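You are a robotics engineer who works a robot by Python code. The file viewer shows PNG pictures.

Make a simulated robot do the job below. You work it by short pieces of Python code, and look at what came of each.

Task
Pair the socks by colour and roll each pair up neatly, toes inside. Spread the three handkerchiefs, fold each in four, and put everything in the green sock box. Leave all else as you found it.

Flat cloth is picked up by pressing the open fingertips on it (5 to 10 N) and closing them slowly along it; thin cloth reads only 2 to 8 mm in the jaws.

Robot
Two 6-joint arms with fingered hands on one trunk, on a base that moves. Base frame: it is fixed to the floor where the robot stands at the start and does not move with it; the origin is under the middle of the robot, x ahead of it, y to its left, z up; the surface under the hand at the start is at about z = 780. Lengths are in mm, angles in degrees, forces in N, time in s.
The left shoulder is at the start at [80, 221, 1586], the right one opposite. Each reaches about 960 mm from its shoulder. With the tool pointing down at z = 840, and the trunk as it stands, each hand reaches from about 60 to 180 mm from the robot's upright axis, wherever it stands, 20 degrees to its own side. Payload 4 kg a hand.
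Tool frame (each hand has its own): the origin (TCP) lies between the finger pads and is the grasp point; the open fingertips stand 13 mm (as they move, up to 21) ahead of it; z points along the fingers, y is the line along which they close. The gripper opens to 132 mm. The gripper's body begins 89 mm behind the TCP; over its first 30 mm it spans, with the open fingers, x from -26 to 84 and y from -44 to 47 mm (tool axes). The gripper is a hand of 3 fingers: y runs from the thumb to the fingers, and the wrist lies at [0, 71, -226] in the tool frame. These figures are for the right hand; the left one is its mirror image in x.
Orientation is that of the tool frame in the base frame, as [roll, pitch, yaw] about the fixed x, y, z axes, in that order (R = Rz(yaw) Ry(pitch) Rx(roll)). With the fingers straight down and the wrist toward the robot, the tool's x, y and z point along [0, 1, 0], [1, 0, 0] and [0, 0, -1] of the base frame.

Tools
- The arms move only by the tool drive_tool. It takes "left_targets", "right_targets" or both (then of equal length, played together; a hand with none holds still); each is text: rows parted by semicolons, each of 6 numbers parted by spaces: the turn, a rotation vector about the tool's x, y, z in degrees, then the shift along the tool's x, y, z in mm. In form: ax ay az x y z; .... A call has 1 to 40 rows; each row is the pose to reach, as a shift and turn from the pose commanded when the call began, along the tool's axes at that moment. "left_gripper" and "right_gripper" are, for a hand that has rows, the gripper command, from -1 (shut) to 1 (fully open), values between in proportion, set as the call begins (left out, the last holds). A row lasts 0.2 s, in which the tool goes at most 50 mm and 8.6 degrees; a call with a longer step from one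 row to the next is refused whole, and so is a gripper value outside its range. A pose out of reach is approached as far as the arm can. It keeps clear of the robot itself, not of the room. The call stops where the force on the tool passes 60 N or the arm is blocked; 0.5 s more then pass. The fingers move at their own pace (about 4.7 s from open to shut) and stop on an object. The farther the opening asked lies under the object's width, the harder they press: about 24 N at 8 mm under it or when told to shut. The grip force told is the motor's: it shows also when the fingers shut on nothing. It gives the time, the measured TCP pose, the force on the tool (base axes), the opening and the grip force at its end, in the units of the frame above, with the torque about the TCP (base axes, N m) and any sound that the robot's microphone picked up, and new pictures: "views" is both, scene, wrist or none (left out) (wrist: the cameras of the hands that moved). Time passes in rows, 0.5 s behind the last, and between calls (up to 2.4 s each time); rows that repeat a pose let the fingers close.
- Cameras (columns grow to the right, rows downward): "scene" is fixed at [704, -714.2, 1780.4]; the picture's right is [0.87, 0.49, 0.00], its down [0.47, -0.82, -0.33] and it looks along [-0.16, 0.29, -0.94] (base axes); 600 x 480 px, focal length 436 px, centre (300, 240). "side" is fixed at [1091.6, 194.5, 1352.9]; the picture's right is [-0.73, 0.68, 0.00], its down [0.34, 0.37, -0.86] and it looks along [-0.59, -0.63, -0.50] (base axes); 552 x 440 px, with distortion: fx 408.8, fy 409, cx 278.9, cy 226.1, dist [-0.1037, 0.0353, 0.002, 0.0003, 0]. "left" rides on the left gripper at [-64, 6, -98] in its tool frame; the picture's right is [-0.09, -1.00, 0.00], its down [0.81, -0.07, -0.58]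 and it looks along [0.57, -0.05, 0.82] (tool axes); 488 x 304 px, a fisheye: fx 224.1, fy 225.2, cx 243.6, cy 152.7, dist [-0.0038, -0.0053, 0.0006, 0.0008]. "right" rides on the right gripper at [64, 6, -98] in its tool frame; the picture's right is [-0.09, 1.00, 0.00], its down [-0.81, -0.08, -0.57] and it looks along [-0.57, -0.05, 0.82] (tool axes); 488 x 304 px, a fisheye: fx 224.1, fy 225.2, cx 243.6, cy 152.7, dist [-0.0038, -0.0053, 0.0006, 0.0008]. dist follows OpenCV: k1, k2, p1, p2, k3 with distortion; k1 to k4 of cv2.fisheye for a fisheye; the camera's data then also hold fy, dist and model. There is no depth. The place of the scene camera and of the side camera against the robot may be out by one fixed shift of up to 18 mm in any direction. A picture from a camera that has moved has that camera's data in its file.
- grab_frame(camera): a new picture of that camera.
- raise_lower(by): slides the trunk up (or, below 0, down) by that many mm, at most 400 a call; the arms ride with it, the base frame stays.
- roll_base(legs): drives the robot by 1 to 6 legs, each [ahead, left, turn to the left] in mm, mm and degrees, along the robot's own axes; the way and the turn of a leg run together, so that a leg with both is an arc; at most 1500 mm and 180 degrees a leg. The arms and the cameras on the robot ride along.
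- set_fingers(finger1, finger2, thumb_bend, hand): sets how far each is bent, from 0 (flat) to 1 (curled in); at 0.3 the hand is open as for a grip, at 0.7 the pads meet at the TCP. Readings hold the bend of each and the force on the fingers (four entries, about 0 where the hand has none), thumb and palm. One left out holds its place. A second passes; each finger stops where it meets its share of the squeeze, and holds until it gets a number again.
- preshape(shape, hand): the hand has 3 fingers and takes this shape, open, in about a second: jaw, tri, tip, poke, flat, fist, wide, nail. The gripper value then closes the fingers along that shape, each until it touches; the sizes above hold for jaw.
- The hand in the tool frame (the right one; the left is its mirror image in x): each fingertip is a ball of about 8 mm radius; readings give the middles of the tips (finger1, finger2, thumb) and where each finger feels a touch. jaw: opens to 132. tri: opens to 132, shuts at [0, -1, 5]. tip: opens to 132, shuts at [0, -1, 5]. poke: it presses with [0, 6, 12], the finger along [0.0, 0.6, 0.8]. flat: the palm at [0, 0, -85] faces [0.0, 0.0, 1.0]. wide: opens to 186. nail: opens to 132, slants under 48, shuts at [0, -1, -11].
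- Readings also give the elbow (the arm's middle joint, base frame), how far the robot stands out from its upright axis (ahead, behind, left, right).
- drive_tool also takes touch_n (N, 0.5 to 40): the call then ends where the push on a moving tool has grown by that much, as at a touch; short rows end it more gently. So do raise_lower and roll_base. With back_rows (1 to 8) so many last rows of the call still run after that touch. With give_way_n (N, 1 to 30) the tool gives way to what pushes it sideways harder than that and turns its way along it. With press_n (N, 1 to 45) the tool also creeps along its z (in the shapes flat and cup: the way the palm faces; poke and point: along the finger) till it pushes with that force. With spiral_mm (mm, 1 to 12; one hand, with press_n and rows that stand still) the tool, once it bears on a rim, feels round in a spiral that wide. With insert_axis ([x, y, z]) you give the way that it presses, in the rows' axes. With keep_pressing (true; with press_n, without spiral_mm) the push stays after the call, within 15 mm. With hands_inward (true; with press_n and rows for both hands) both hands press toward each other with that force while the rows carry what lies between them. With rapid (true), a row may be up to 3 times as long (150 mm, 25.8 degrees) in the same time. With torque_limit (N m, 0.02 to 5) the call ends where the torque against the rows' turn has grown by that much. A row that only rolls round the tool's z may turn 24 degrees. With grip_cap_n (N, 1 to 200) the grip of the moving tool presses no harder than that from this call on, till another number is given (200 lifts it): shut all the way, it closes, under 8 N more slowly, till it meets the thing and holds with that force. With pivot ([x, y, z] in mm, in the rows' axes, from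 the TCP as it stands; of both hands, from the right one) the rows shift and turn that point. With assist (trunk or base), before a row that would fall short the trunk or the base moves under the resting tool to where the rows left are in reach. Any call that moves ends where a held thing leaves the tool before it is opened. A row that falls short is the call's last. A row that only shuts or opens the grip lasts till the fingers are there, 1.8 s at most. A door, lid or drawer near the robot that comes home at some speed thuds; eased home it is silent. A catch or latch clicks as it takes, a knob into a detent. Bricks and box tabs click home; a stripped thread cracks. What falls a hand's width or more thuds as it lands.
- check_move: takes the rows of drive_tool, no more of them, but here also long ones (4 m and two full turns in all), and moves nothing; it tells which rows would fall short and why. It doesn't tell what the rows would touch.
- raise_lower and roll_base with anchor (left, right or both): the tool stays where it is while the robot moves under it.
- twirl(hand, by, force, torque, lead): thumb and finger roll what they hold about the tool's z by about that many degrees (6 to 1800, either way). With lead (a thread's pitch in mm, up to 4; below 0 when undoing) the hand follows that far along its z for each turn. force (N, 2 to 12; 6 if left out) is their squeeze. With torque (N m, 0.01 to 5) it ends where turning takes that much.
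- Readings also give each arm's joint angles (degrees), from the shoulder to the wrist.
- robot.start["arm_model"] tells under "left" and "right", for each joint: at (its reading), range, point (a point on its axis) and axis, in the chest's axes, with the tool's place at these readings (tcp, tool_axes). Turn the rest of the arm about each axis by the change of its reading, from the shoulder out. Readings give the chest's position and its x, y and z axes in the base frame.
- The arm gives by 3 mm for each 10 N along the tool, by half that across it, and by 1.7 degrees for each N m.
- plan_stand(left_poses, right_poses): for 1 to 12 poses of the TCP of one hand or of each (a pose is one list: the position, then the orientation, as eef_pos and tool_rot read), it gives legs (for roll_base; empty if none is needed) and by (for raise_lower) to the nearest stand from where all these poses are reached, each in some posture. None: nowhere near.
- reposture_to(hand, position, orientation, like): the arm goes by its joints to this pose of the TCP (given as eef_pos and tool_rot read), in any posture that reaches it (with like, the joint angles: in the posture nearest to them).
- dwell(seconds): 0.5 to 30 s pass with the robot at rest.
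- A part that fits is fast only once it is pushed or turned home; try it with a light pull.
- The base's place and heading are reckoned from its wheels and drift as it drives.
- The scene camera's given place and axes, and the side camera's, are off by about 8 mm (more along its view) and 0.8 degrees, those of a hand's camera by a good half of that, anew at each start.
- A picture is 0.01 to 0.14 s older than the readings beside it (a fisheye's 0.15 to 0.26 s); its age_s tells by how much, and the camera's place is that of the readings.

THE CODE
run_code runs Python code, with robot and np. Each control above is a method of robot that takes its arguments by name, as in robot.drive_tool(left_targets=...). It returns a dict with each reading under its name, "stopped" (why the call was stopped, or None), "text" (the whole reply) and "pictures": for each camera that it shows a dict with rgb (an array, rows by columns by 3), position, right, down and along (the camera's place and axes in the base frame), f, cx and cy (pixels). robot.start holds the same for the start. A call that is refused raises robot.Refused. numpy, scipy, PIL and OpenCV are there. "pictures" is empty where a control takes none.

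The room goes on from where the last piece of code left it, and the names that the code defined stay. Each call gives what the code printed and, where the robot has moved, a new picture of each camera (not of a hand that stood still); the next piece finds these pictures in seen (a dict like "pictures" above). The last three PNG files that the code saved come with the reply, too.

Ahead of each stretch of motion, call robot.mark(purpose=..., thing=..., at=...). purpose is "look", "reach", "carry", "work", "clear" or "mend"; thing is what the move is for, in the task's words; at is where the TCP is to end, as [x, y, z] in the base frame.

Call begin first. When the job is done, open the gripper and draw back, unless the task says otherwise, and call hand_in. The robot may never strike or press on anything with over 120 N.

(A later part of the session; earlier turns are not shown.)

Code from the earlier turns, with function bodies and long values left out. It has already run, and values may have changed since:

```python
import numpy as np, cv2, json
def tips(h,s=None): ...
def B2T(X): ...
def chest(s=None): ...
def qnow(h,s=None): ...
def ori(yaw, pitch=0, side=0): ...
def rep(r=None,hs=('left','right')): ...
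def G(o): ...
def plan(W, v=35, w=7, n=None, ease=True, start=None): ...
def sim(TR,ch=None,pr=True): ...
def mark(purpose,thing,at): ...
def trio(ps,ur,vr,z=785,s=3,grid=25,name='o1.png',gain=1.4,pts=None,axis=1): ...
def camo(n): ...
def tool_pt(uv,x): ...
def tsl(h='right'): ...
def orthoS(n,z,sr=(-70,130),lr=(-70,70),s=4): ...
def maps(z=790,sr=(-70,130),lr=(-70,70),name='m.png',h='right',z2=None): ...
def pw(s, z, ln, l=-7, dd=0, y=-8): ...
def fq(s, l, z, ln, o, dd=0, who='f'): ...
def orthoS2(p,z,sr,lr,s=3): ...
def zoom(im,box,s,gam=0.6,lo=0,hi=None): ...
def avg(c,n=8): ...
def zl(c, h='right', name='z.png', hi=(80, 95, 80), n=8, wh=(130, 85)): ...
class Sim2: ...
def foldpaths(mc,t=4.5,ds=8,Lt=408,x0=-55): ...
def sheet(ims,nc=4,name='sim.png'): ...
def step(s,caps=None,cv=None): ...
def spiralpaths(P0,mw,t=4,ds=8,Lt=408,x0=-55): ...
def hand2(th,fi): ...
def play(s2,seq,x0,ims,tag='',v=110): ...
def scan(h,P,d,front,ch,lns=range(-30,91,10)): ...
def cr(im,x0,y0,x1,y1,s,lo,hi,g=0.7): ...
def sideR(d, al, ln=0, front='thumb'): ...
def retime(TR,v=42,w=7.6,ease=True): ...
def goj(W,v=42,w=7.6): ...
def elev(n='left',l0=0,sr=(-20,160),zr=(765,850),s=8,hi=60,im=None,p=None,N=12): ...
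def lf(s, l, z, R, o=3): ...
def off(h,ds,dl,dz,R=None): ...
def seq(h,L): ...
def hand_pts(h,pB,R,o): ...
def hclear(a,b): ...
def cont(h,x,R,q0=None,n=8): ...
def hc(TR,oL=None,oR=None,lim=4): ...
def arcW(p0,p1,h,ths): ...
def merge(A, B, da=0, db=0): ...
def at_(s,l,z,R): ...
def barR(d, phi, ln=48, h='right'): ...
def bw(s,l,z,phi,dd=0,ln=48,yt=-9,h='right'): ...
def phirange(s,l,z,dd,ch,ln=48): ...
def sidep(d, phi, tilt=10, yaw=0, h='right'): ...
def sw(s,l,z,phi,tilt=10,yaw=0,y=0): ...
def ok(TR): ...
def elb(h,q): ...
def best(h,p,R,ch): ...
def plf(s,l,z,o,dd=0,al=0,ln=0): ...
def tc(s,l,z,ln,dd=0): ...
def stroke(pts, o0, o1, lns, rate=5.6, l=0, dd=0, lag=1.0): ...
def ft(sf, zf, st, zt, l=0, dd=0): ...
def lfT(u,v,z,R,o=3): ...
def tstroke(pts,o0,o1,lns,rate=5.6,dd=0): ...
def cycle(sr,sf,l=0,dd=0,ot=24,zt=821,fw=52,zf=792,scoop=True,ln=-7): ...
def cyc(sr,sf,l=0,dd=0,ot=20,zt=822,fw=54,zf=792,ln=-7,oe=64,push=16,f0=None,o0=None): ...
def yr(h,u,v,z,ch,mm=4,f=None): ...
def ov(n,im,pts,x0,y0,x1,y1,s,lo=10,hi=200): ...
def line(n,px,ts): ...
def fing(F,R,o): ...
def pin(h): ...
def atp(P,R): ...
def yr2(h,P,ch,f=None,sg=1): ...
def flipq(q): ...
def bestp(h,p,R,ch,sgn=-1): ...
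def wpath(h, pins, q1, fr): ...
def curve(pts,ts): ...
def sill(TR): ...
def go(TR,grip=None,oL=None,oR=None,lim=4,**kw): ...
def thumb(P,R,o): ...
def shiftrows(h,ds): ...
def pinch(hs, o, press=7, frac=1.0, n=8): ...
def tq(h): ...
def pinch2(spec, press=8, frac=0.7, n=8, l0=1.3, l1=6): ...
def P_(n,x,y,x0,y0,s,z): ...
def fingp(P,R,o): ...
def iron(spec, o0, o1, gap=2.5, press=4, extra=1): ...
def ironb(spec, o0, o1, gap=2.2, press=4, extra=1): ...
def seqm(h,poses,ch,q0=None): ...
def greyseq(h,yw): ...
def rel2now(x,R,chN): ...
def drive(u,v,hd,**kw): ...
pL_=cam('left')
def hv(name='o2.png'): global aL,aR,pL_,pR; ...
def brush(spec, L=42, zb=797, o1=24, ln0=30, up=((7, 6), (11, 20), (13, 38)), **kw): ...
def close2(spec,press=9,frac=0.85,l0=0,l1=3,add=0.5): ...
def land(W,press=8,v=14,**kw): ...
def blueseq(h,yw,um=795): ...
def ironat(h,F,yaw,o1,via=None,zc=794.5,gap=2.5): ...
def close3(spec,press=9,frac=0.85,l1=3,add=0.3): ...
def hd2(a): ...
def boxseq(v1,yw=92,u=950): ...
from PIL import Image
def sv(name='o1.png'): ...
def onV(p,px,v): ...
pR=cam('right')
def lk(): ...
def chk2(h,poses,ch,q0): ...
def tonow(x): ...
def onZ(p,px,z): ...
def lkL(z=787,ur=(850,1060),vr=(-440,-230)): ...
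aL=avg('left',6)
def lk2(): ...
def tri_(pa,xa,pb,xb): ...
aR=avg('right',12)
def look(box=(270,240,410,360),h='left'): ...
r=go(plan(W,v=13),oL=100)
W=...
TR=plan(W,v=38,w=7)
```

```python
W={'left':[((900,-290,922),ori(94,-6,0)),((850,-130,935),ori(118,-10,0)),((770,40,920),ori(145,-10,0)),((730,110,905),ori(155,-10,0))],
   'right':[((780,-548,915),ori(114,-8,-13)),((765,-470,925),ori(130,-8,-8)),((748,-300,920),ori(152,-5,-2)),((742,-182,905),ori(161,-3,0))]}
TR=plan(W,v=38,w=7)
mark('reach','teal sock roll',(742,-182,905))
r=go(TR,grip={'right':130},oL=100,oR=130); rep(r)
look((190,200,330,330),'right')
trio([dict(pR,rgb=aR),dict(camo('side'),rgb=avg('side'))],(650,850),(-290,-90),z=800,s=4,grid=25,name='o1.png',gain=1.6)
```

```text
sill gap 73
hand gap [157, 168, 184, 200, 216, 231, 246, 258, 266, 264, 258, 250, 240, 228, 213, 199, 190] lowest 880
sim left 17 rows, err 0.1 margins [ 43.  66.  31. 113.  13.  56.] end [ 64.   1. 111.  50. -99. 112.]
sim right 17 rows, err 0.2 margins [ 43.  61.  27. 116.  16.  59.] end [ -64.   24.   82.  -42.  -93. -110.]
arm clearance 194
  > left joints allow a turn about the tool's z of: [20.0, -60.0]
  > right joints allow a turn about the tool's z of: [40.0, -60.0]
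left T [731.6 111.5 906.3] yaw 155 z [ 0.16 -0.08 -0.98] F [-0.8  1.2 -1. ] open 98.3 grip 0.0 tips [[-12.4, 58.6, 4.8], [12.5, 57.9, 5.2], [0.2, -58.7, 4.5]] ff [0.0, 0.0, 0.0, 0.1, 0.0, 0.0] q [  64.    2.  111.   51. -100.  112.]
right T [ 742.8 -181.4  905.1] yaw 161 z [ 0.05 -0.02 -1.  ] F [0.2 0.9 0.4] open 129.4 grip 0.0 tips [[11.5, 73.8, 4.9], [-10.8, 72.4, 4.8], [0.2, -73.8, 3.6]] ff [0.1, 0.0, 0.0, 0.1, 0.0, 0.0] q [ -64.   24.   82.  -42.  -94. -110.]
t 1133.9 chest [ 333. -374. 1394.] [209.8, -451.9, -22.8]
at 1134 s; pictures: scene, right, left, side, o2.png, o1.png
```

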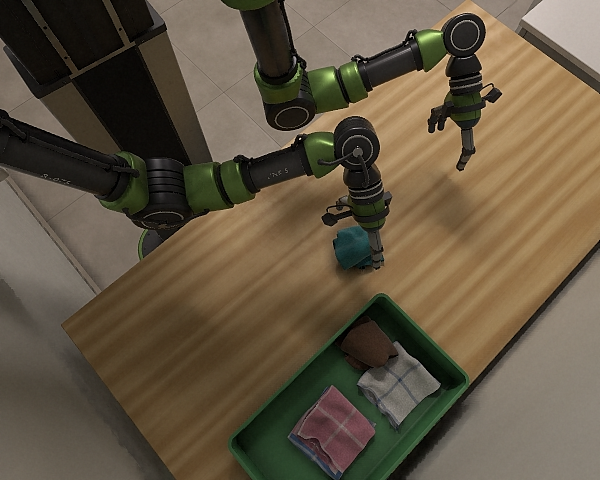

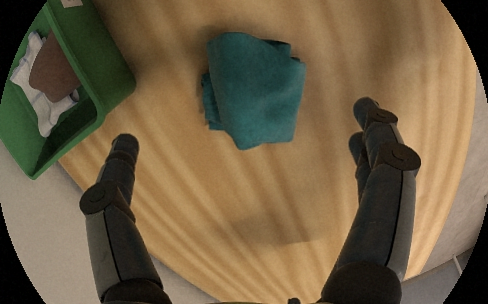

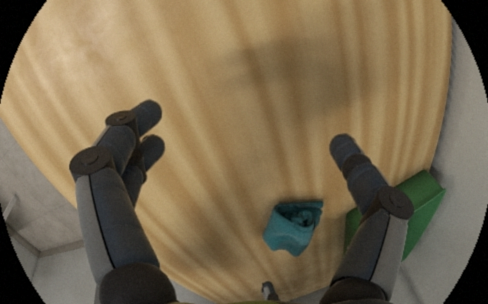

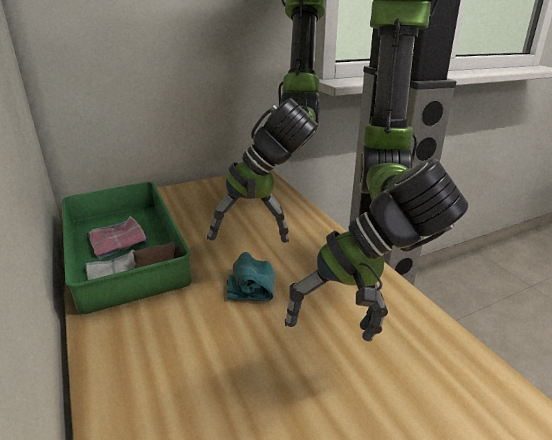

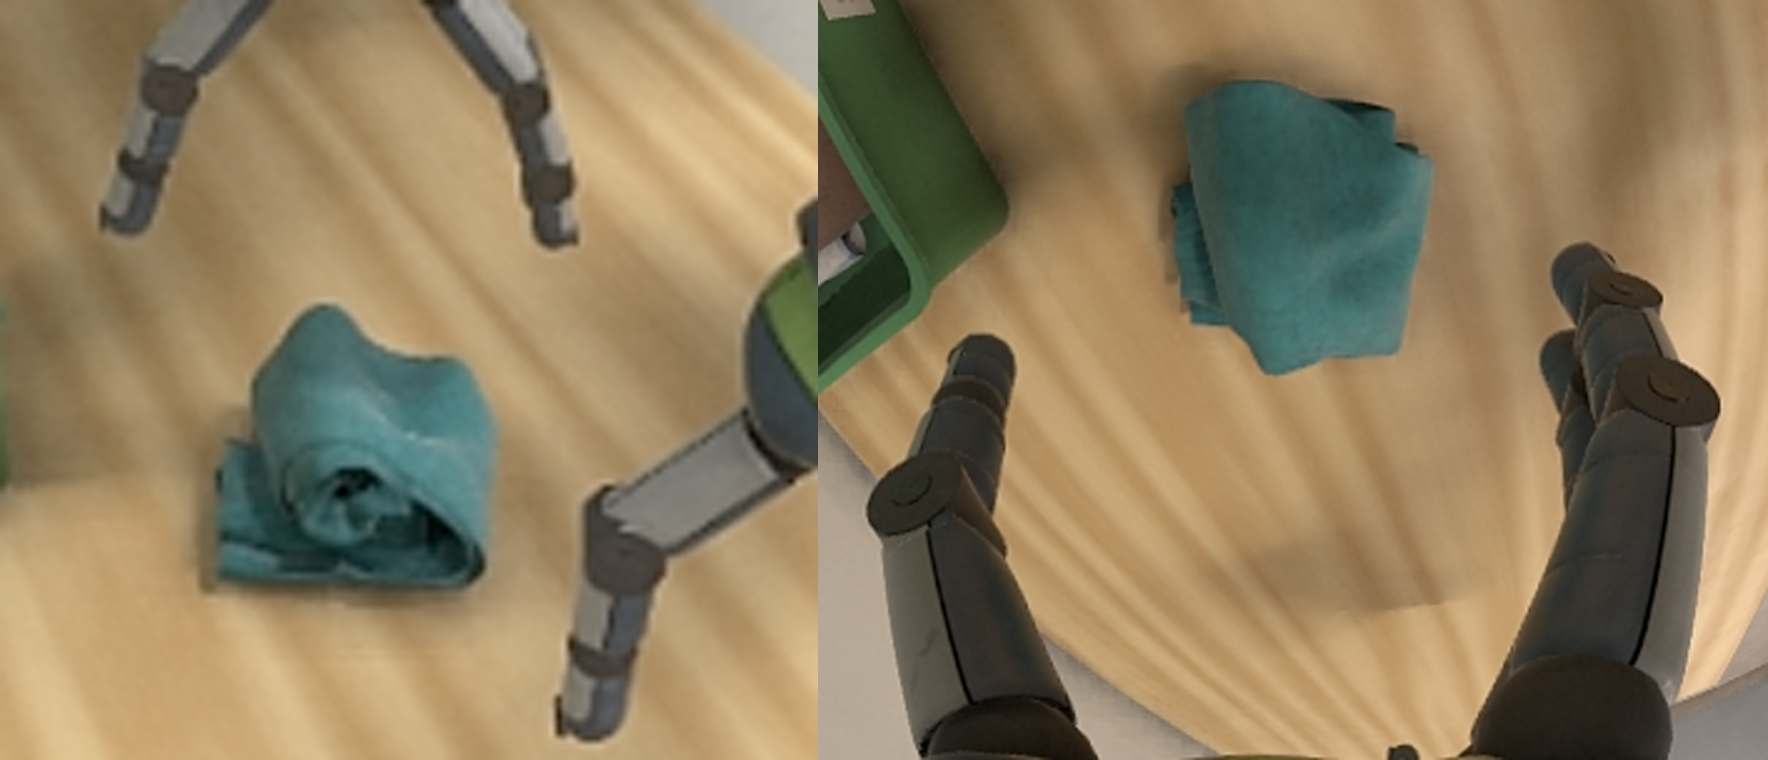

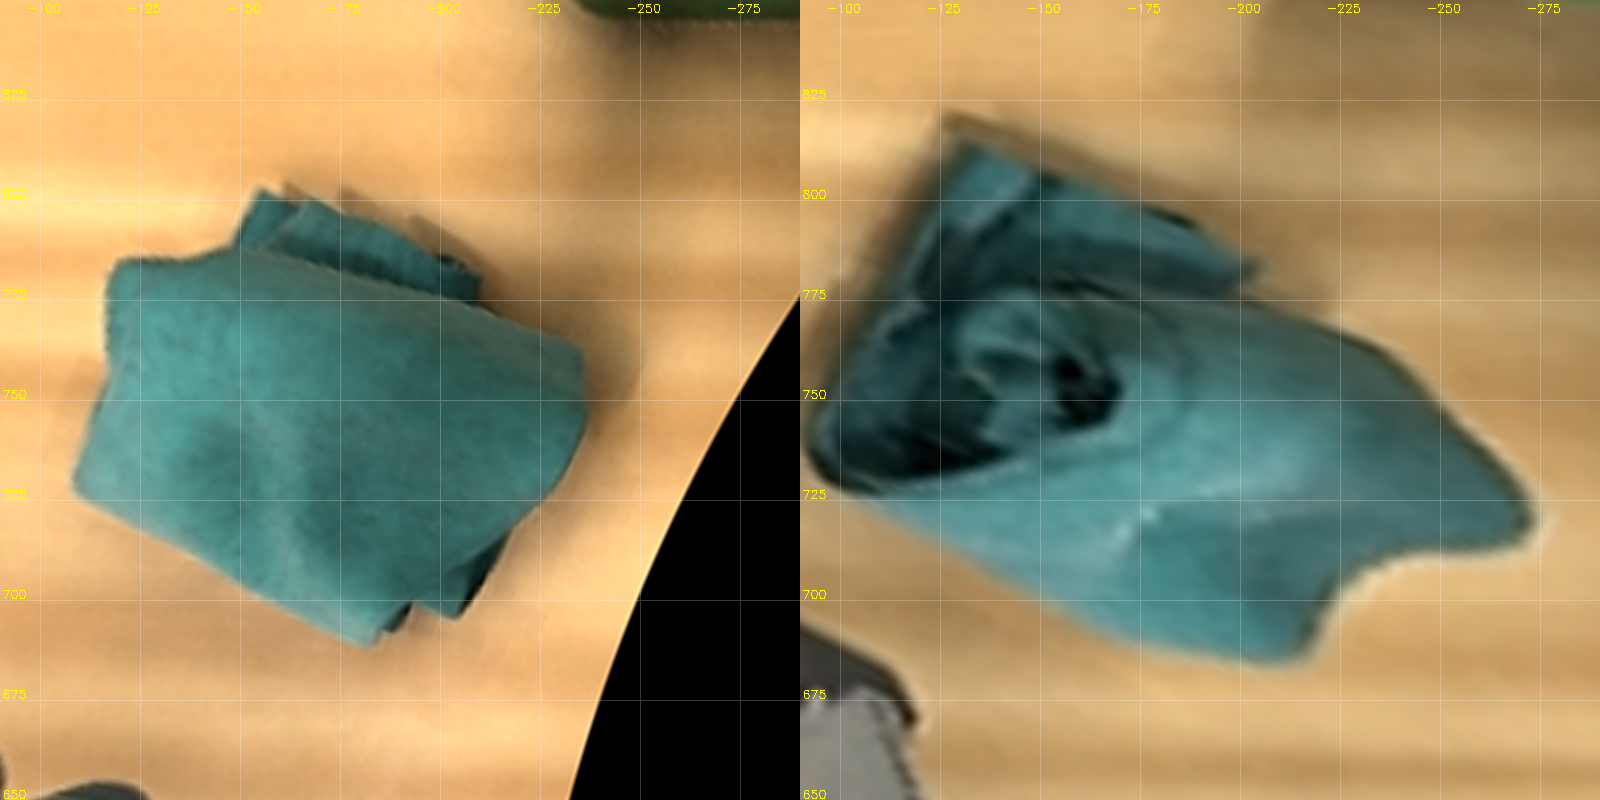

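```python
mark('reach','teal sock roll',(746,-173,802))
W={'right':[((744,-174,855),ori(159,-4,0)),((745,-173,802.5),ori(159,-5,0))]}
r=go(plan(W,v=26),oR=130); rep(r,['right'])
print(np.array([B2T(x) for x in tips('right')]).round(1))
look((190,200,330,330),'right')
```

```text
hand gap [188, 182, 178, 176, 176, 176] lowest 782
sim right 6 rows, err 0.2 margins [ 42.  90.  61. 119.  23.  63.] end [-65.  25.  63. -45. -82. -95.]
arm clearance 185
  > right joints allow a turn about the tool's z of: [90.0, -60.0]
right T [ 744.9 -172.9  802.6] yaw 159 z [ 0.08 -0.03 -1.  ] F [0.3 0.6 0.3] open 129.4 grip 0.1 tips [[11.5, 73.8, 4.9], [-10.8, 72.4, 4.8], [0.2, -73.8, 3.6]] ff [0.1, 0.1, 0.0, 0.1, 0.0, 0.1] q [-66.  26.  63. -44. -82. -96.]
t 1135.5 chest [ 333. -374. 1394.] [209.8, -451.9, -22.8]
[[ 672.4 -157.7  791.7]
 [ 681.7 -137.4  791.9]
 [ 813.9 -199.3  805.1]]
at 1136 s; pictures: scene, right, side, o2.png
```

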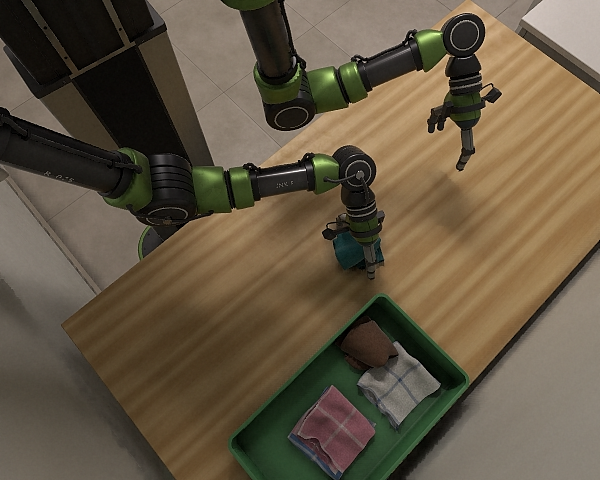

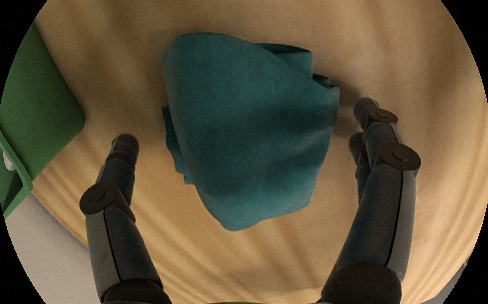

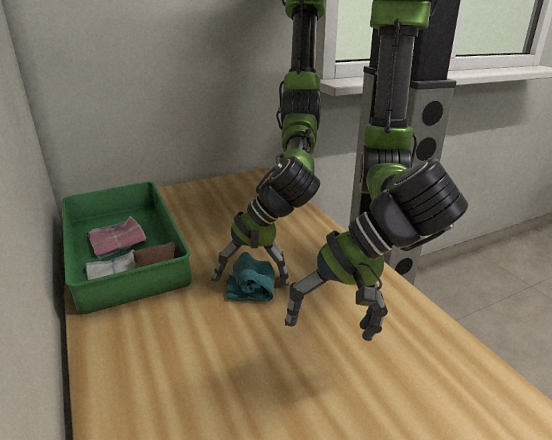

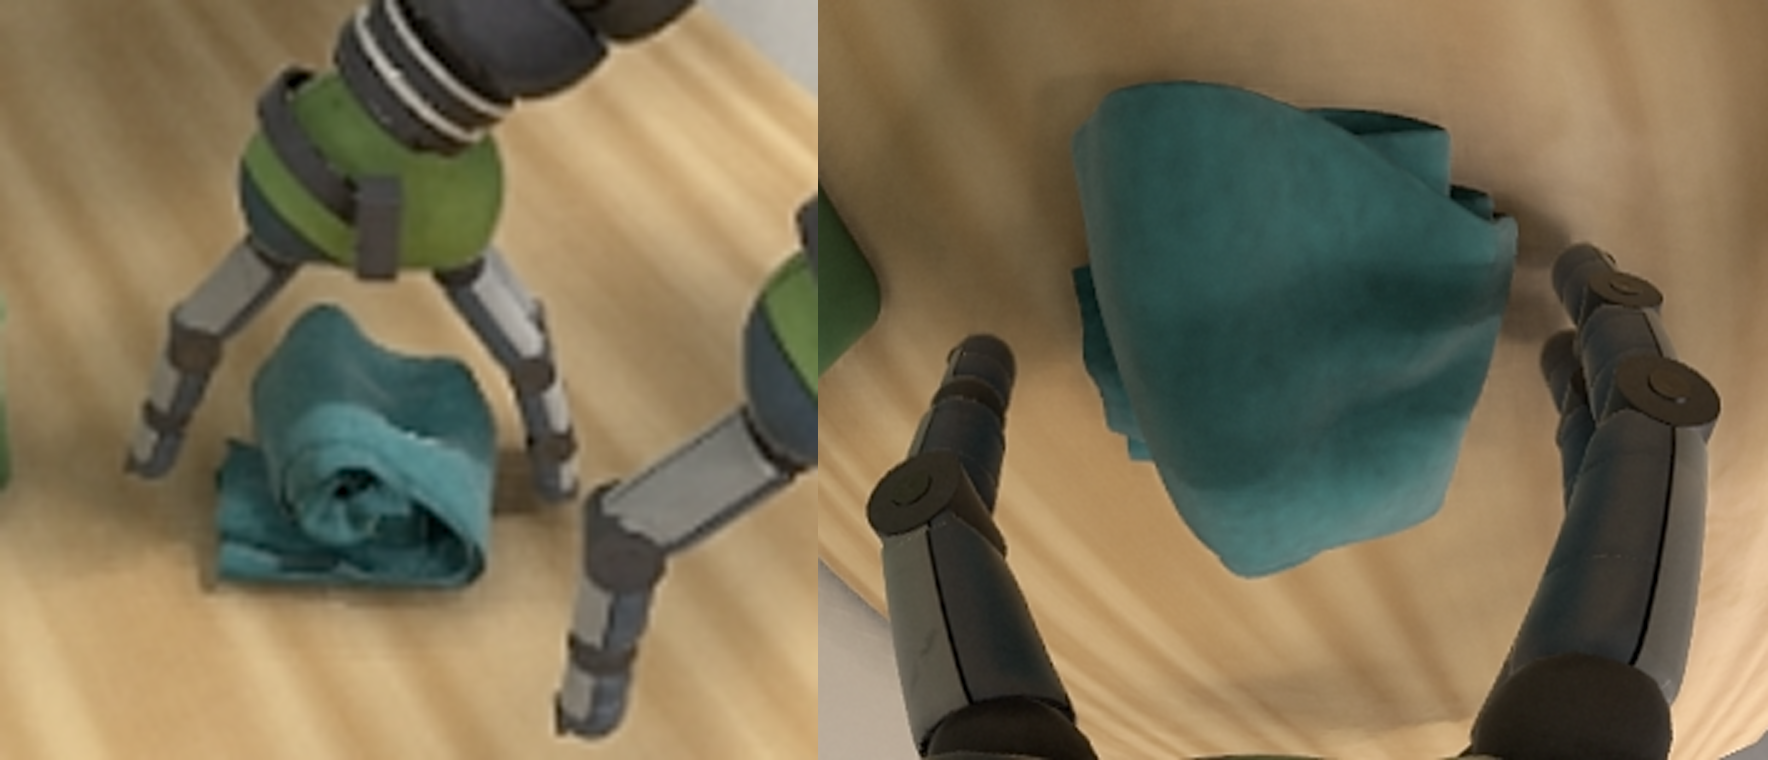

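```python
mark('work','teal sock roll',(749,-175,802))
W={'right':[((747,-174,801.5),ori(159,-7,0)),((749,-175,802),ori(159,-13,0))]}
TR=plan(W,n=20,ease=False)
r=go(TR,grip={'right':22},oR=22,grip_cap_n=14); rep(r,['right'])
print(np.array([B2T(x) for x in tips('right')]).round(1))
look((190,200,330,330),'right')
```

```text
hand gap [176, 176, 175, 175, 175, 175, 175, 175, 175, 175, 175, 175, 175, 175, 175, 174, 174, 174, 174, 174] lowest 783
sim right 20 rows, err 0.0 margins [ 39.  91.  58. 111.  33.  76.] end [-68.  25.  60. -53. -82. -91.]
arm clearance 164
  > right joints allow a turn about the tool's z of: [270.0, -70.0]
right T [ 748.7 -175.   801.4] yaw 159 z [ 0.21 -0.08 -0.98] F [ 0.1  0.9 -0.2] open 20.8 grip 0.5 tips [[12.3, 20.1, 6.0], [-11.4, 20.0, 5.9], [-0.4, -20.1, 3.1]] ff [0.0, 0.0, 0.1, 0.1, 0.0, 0.1] q [-68.  25.  60. -53. -82. -91.]
t 1139.7 chest [ 333. -374. 1394.] [209.8, -451.9, -22.8]
[[ 727.2 -180.1  791.1]
 [ 735.7 -158.   791.2]
 [ 767.8 -181.8  802.8]]
at 1140 s; pictures: scene, right, side, o2.png
```

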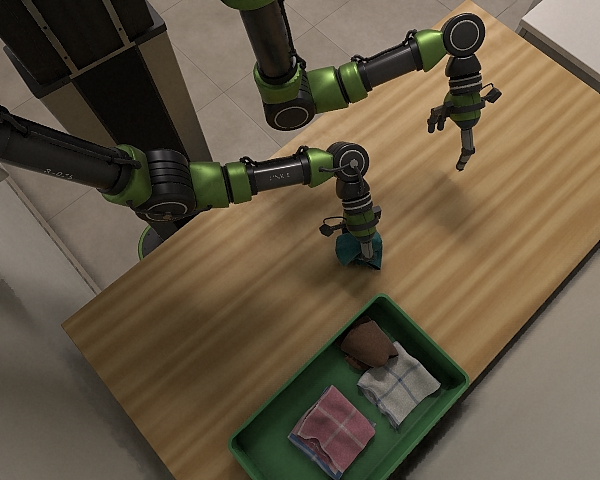

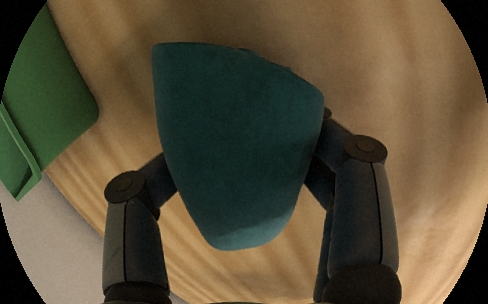

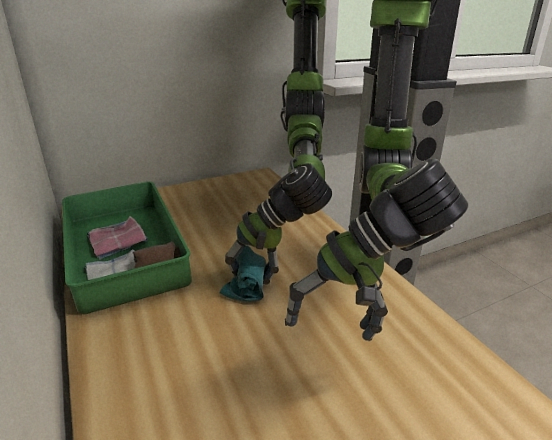

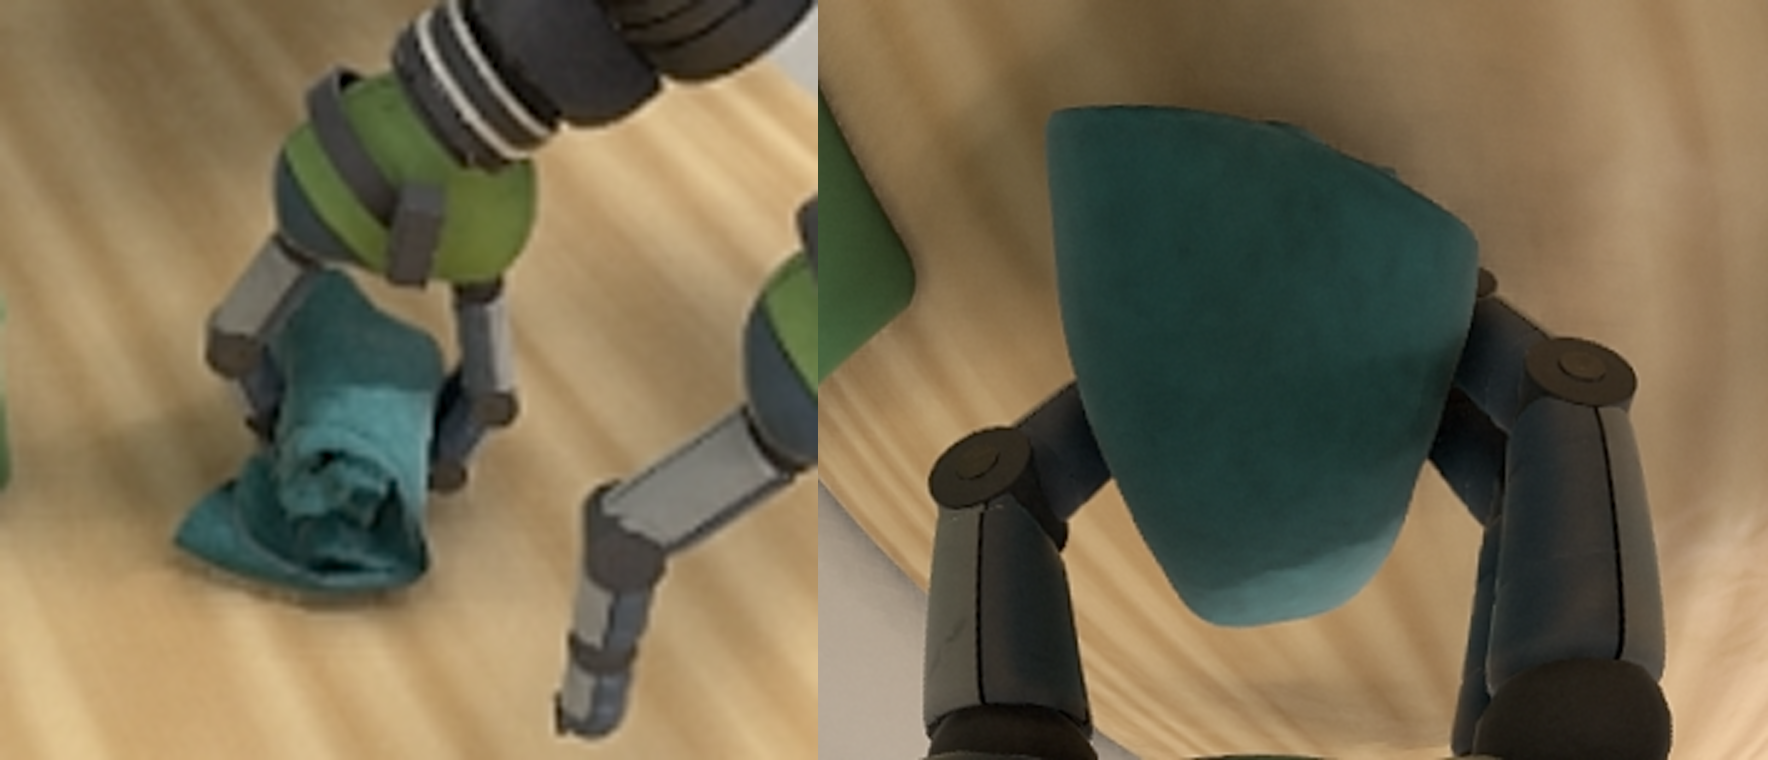

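```python
mark('carry','teal sock roll',(955,-595,808))
W={'right':[((750,-180,855),ori(159,-13,0)),((765,-225,925),ori(161,-13,0))]}
r=go(plan(W,v=20),oR=20); rep(r,['right'])
look((180,160,330,310),'right')
Image.fromarray(np.concatenate([cr(aL,220,170,370,304,6,0,220,0.8),cr(avg('scene'),300,200,400,289,9,0,200,0.8)[:801]],1) if False else cr(aL,220,170,370,304,6,0,220,0.8)).save('o1.png')
```

```text
sill gap 197
hand gap [174, 173, 175, 177, 182, 191, 204, 216, 223] lowest 792
sim right 9 rows, err 0.1 margins [ 39.  85.  56. 111.  24.  59.] end [ -63.   19.   91.  -51.  -91. -113.]
arm clearance 162
  > right joints allow a turn about the tool's z of: [40.0, -50.0]
right T [ 763.5 -225.6  924.9] yaw 161 z [ 0.22 -0.08 -0.97] F [ 0.   0.9 -0.3] open 20.8 grip 0.6 tips [[12.4, 21.0, 6.0], [-11.4, 20.0, 5.9], [-0.4, -20.1, 3.1]] ff [0.1, 0.0, 0.0, 0.0, 0.0, 0.0] q [ -64.   19.   91.  -52.  -92. -113.]
t 1142.0 chest [ 333. -374. 1394.] [209.8, -451.9, -22.8]
at 1142 s; pictures: scene, right, side, o2.png, o1.png
```

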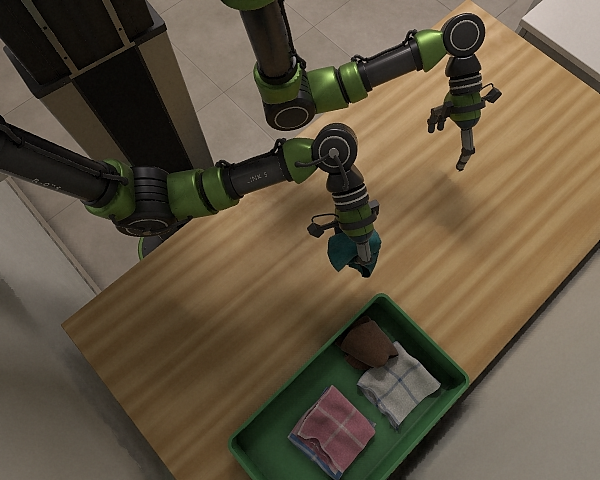

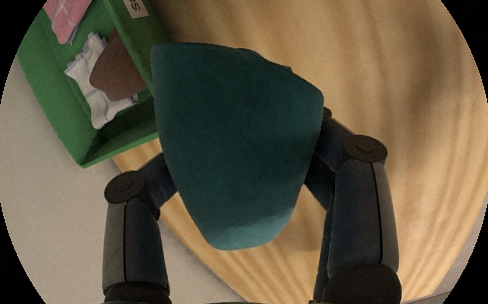

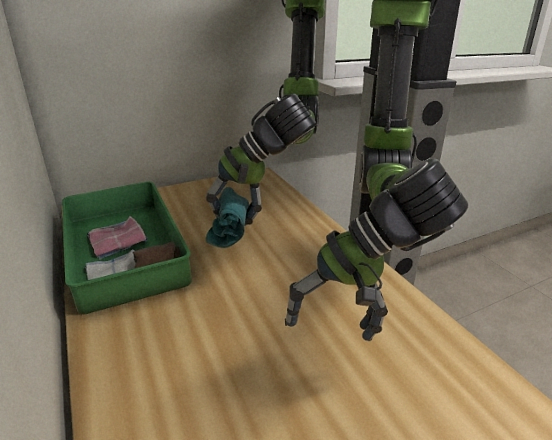

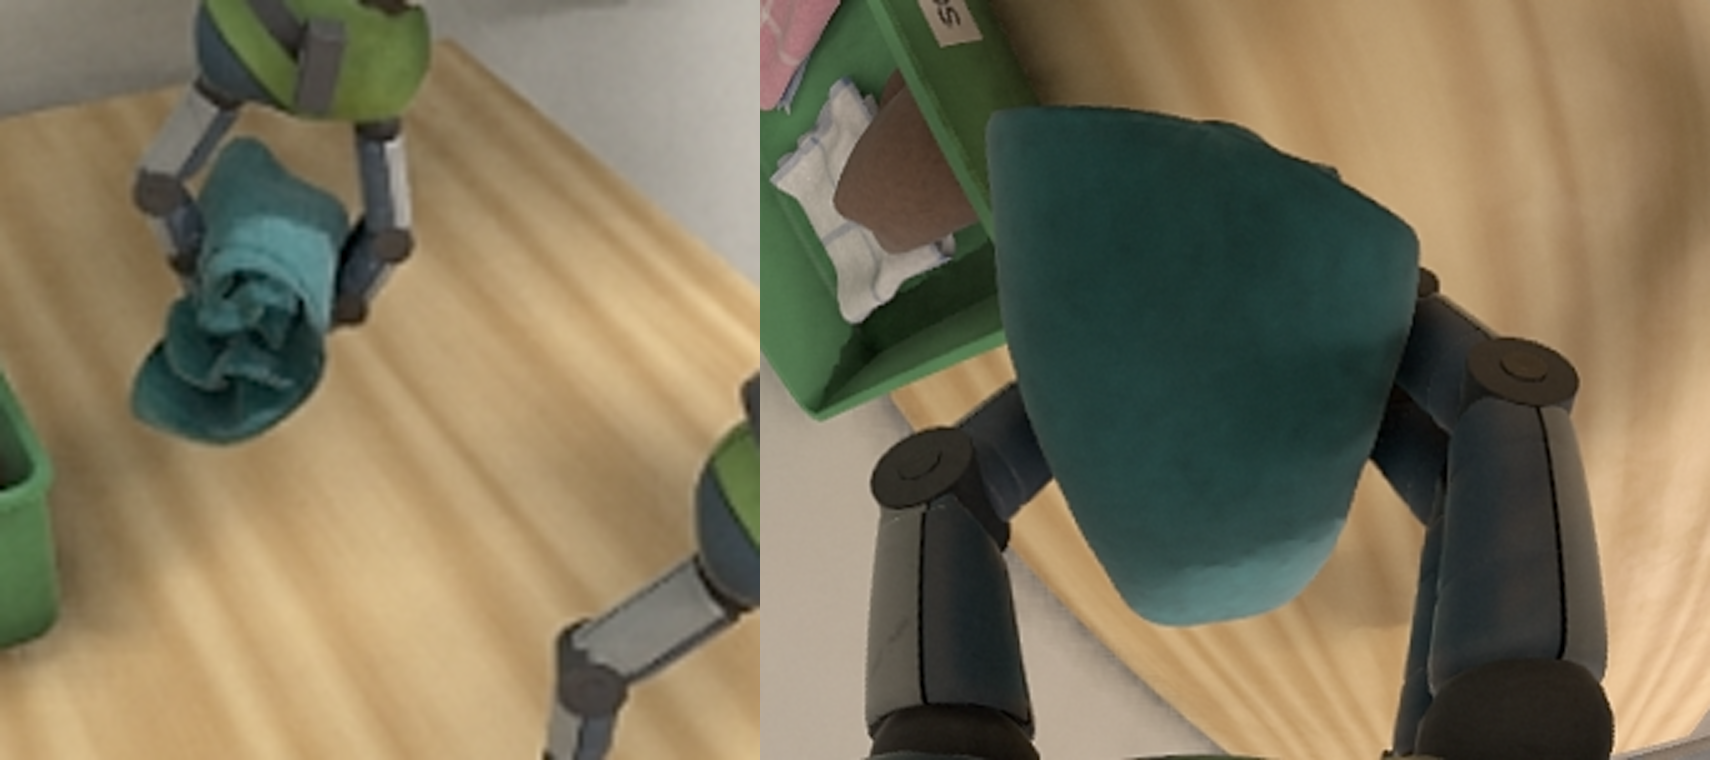

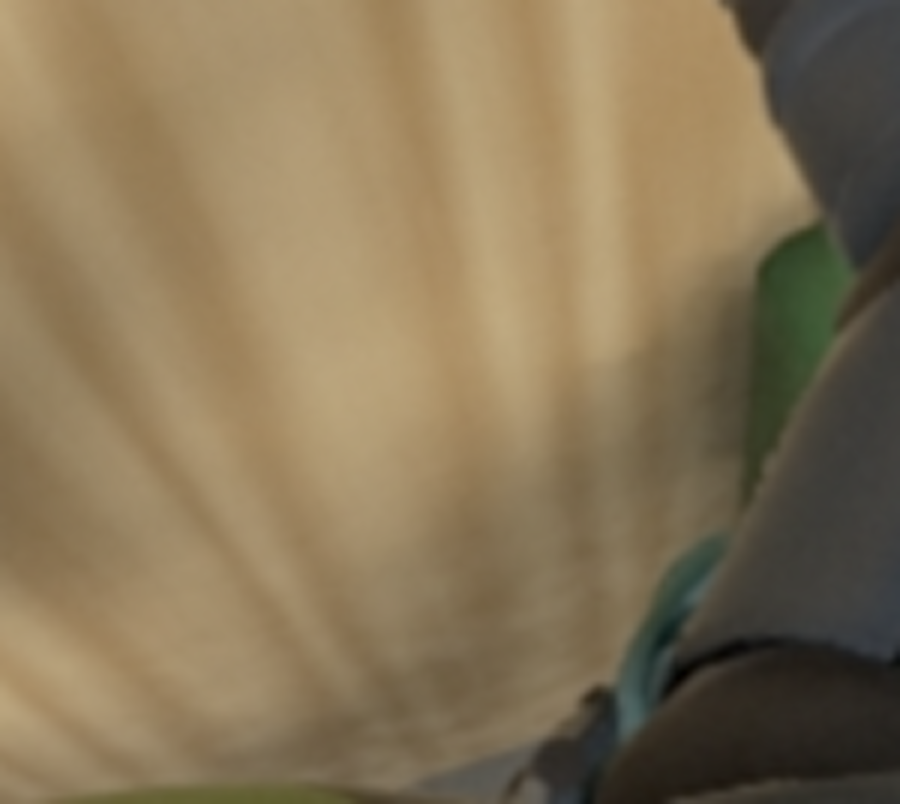

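```python
W={'right':[((820,-350,935),ori(164,-13,0)),((930,-520,925),ori(168,-13,0)),((985,-585,900),ori(171,-13,0)),((992,-590,880),ori(171,-13,0))]}
TR=plan(W,v=30,w=5.5)
r=go(TR,oR=20); rep(r,['right'])
look((45,150,195,300),'right')
trio([dict(pR,rgb=aR),dict(camo('scene'),rgb=avg('scene'))],(830,1110),(-680,-400),z=800,s=3.2,grid=25,name='o1.png',gain=2.0)
```

```text
sill gap 153
hand gap [235, 257, 283, 309, 334, 360, 385, 411, 436, 461, 485, 509, 533, 559, 583, 602, 610, 610] lowest 862
sim right 18 rows, err 0.3 margins [ 44.  74.  40. 113.  24.   8.] end [ -10.   17.   85.  -13.  -51. -164.]
arm clearance 206
  > right joints allow a turn about the tool's z of: [130.0, 0.0]
right T [ 991.5 -590.3  878.9] yaw 171 z [ 0.22 -0.03 -0.97] F [ 0.1  1.4 -0.1] open 20.8 grip 0.3 tips [[12.4, 21.0, 6.0], [-11.4, 20.0, 5.9], [-0.4, -20.1, 3.1]] ff [0.0, 0.0, 0.1, 0.0, 0.0, 0.0] q [ -10.   17.   86.  -13.  -51. -164.]
t 1146.2 chest [ 334. -376. 1394.] [209.8, -451.9, -22.8]
at 1146 s; pictures: scene, right, side, o2.png, o1.png
```

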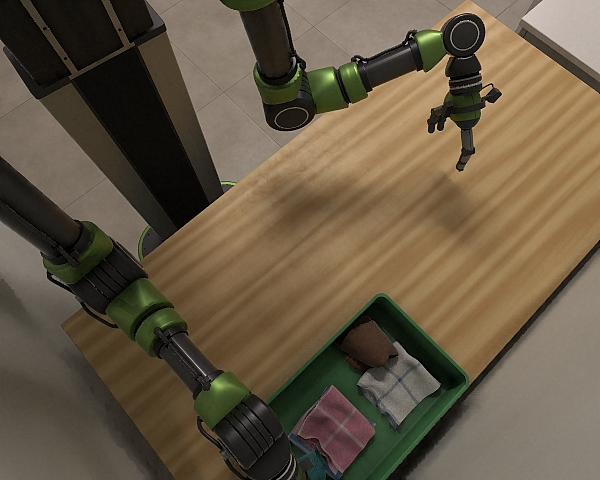

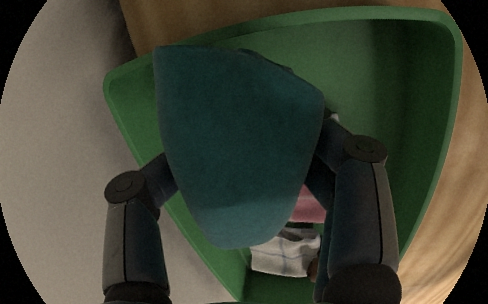

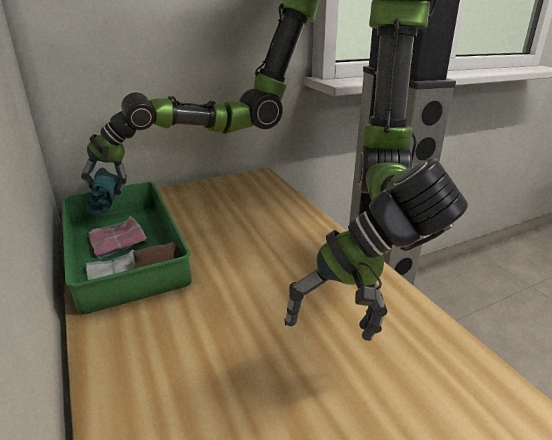

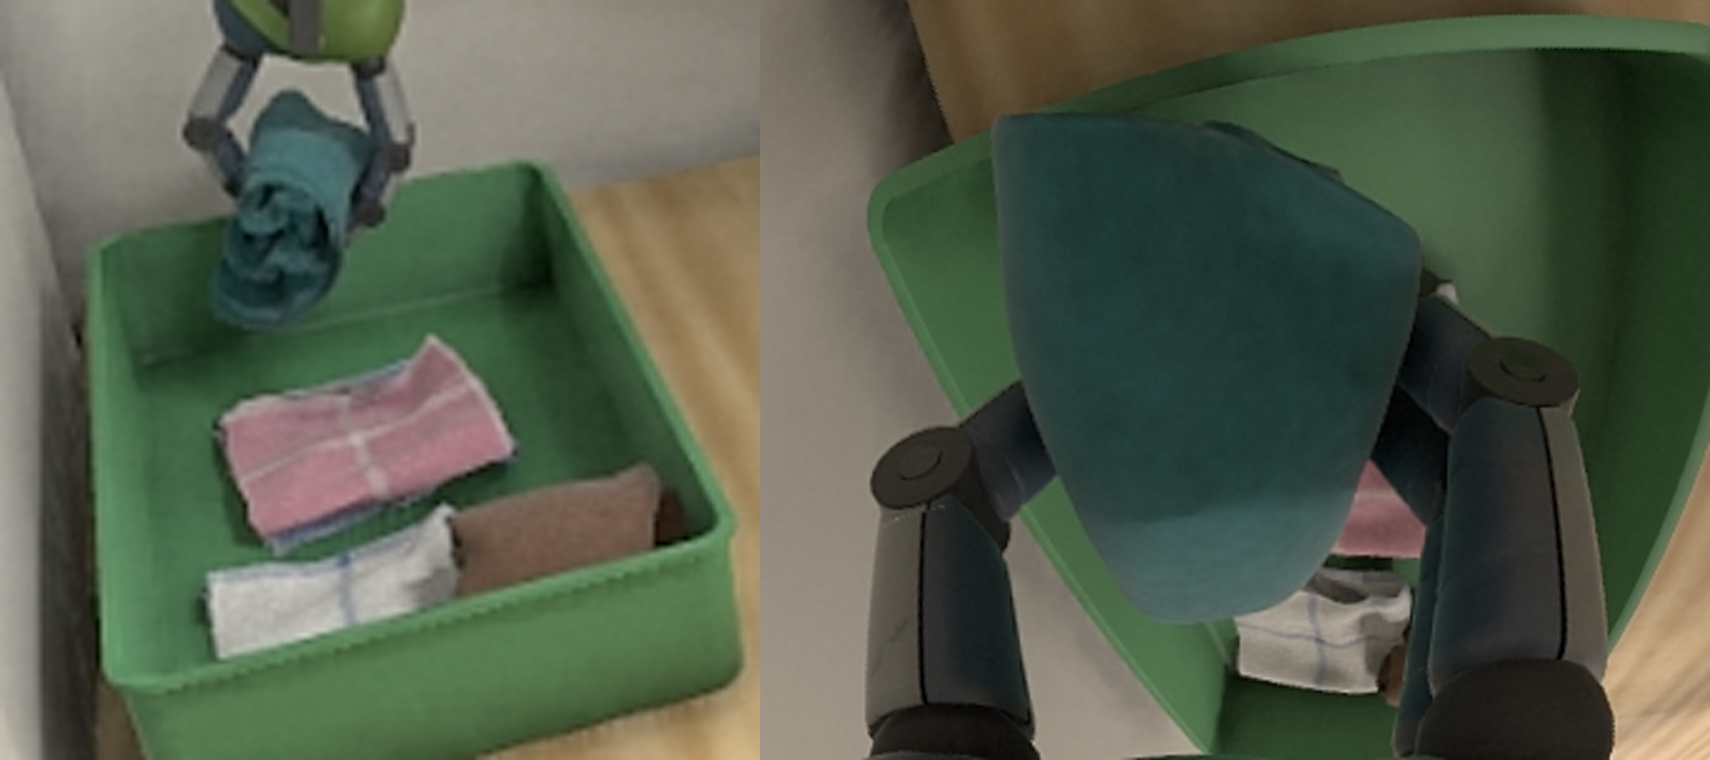

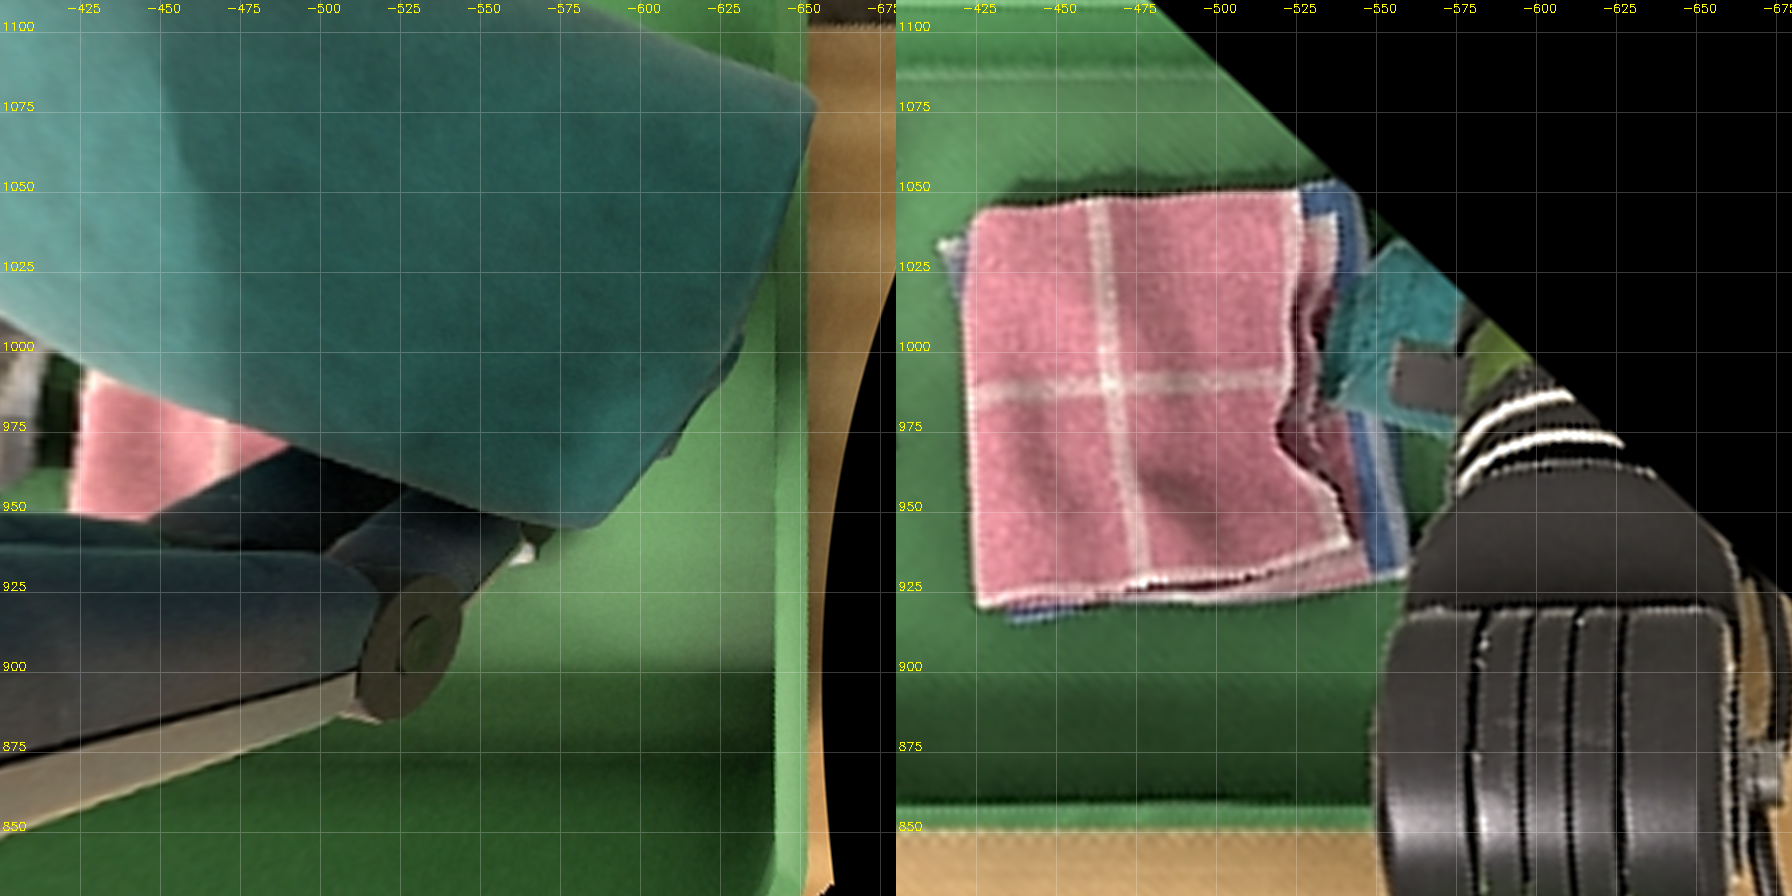

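```python
mark('carry','teal sock roll',(984,-582,813))
R=ori(171,-13,0)
W={'right':[((996,-582,855),R),((994,-581,830),R),((984,-582,813),ori(171,-12,0))]}
r=go(plan(W,v=12),oR=20); rep(r,['right'])
print(np.array([B2T(x) for x in tips('right')]).round(1))
look((55,165,175,285),'right')
```

```text
hand gap [607, 602, 598, 596, 594, 593, 593, 593] lowest 795
sim right 8 rows, err 0.2 margins [ 96.  82.  62. 148.  65.   8.] end [ -11.   16.   76.  -16.  -42. -159.]
arm clearance 442
  > right joints allow a turn about the tool's z of: [340.0, 0.0]
right T [ 984.5 -581.9  813.5] yaw 171 z [ 0.21 -0.03 -0.98] F [-0.4  1.6  0. ] open 20.8 grip 0.6 tips [[12.4, 21.0, 6.0], [-11.4, 20.0, 5.9], [-0.4, -20.1, 3.1]] ff [0.1, 0.1, 0.0, 0.1, 0.1, 0.1] q [ -11.   16.   77.  -16.  -42. -159.]
t 1148.2 chest [ 334. -376. 1394.] [209.8, -451.9, -22.8]
[[ 963.5 -591.2  803.3]
 [ 968.2 -567.8  803.6]
 [1004.7 -584.7  814.6]]
at 1149 s; pictures: scene, right, side, o2.png
```

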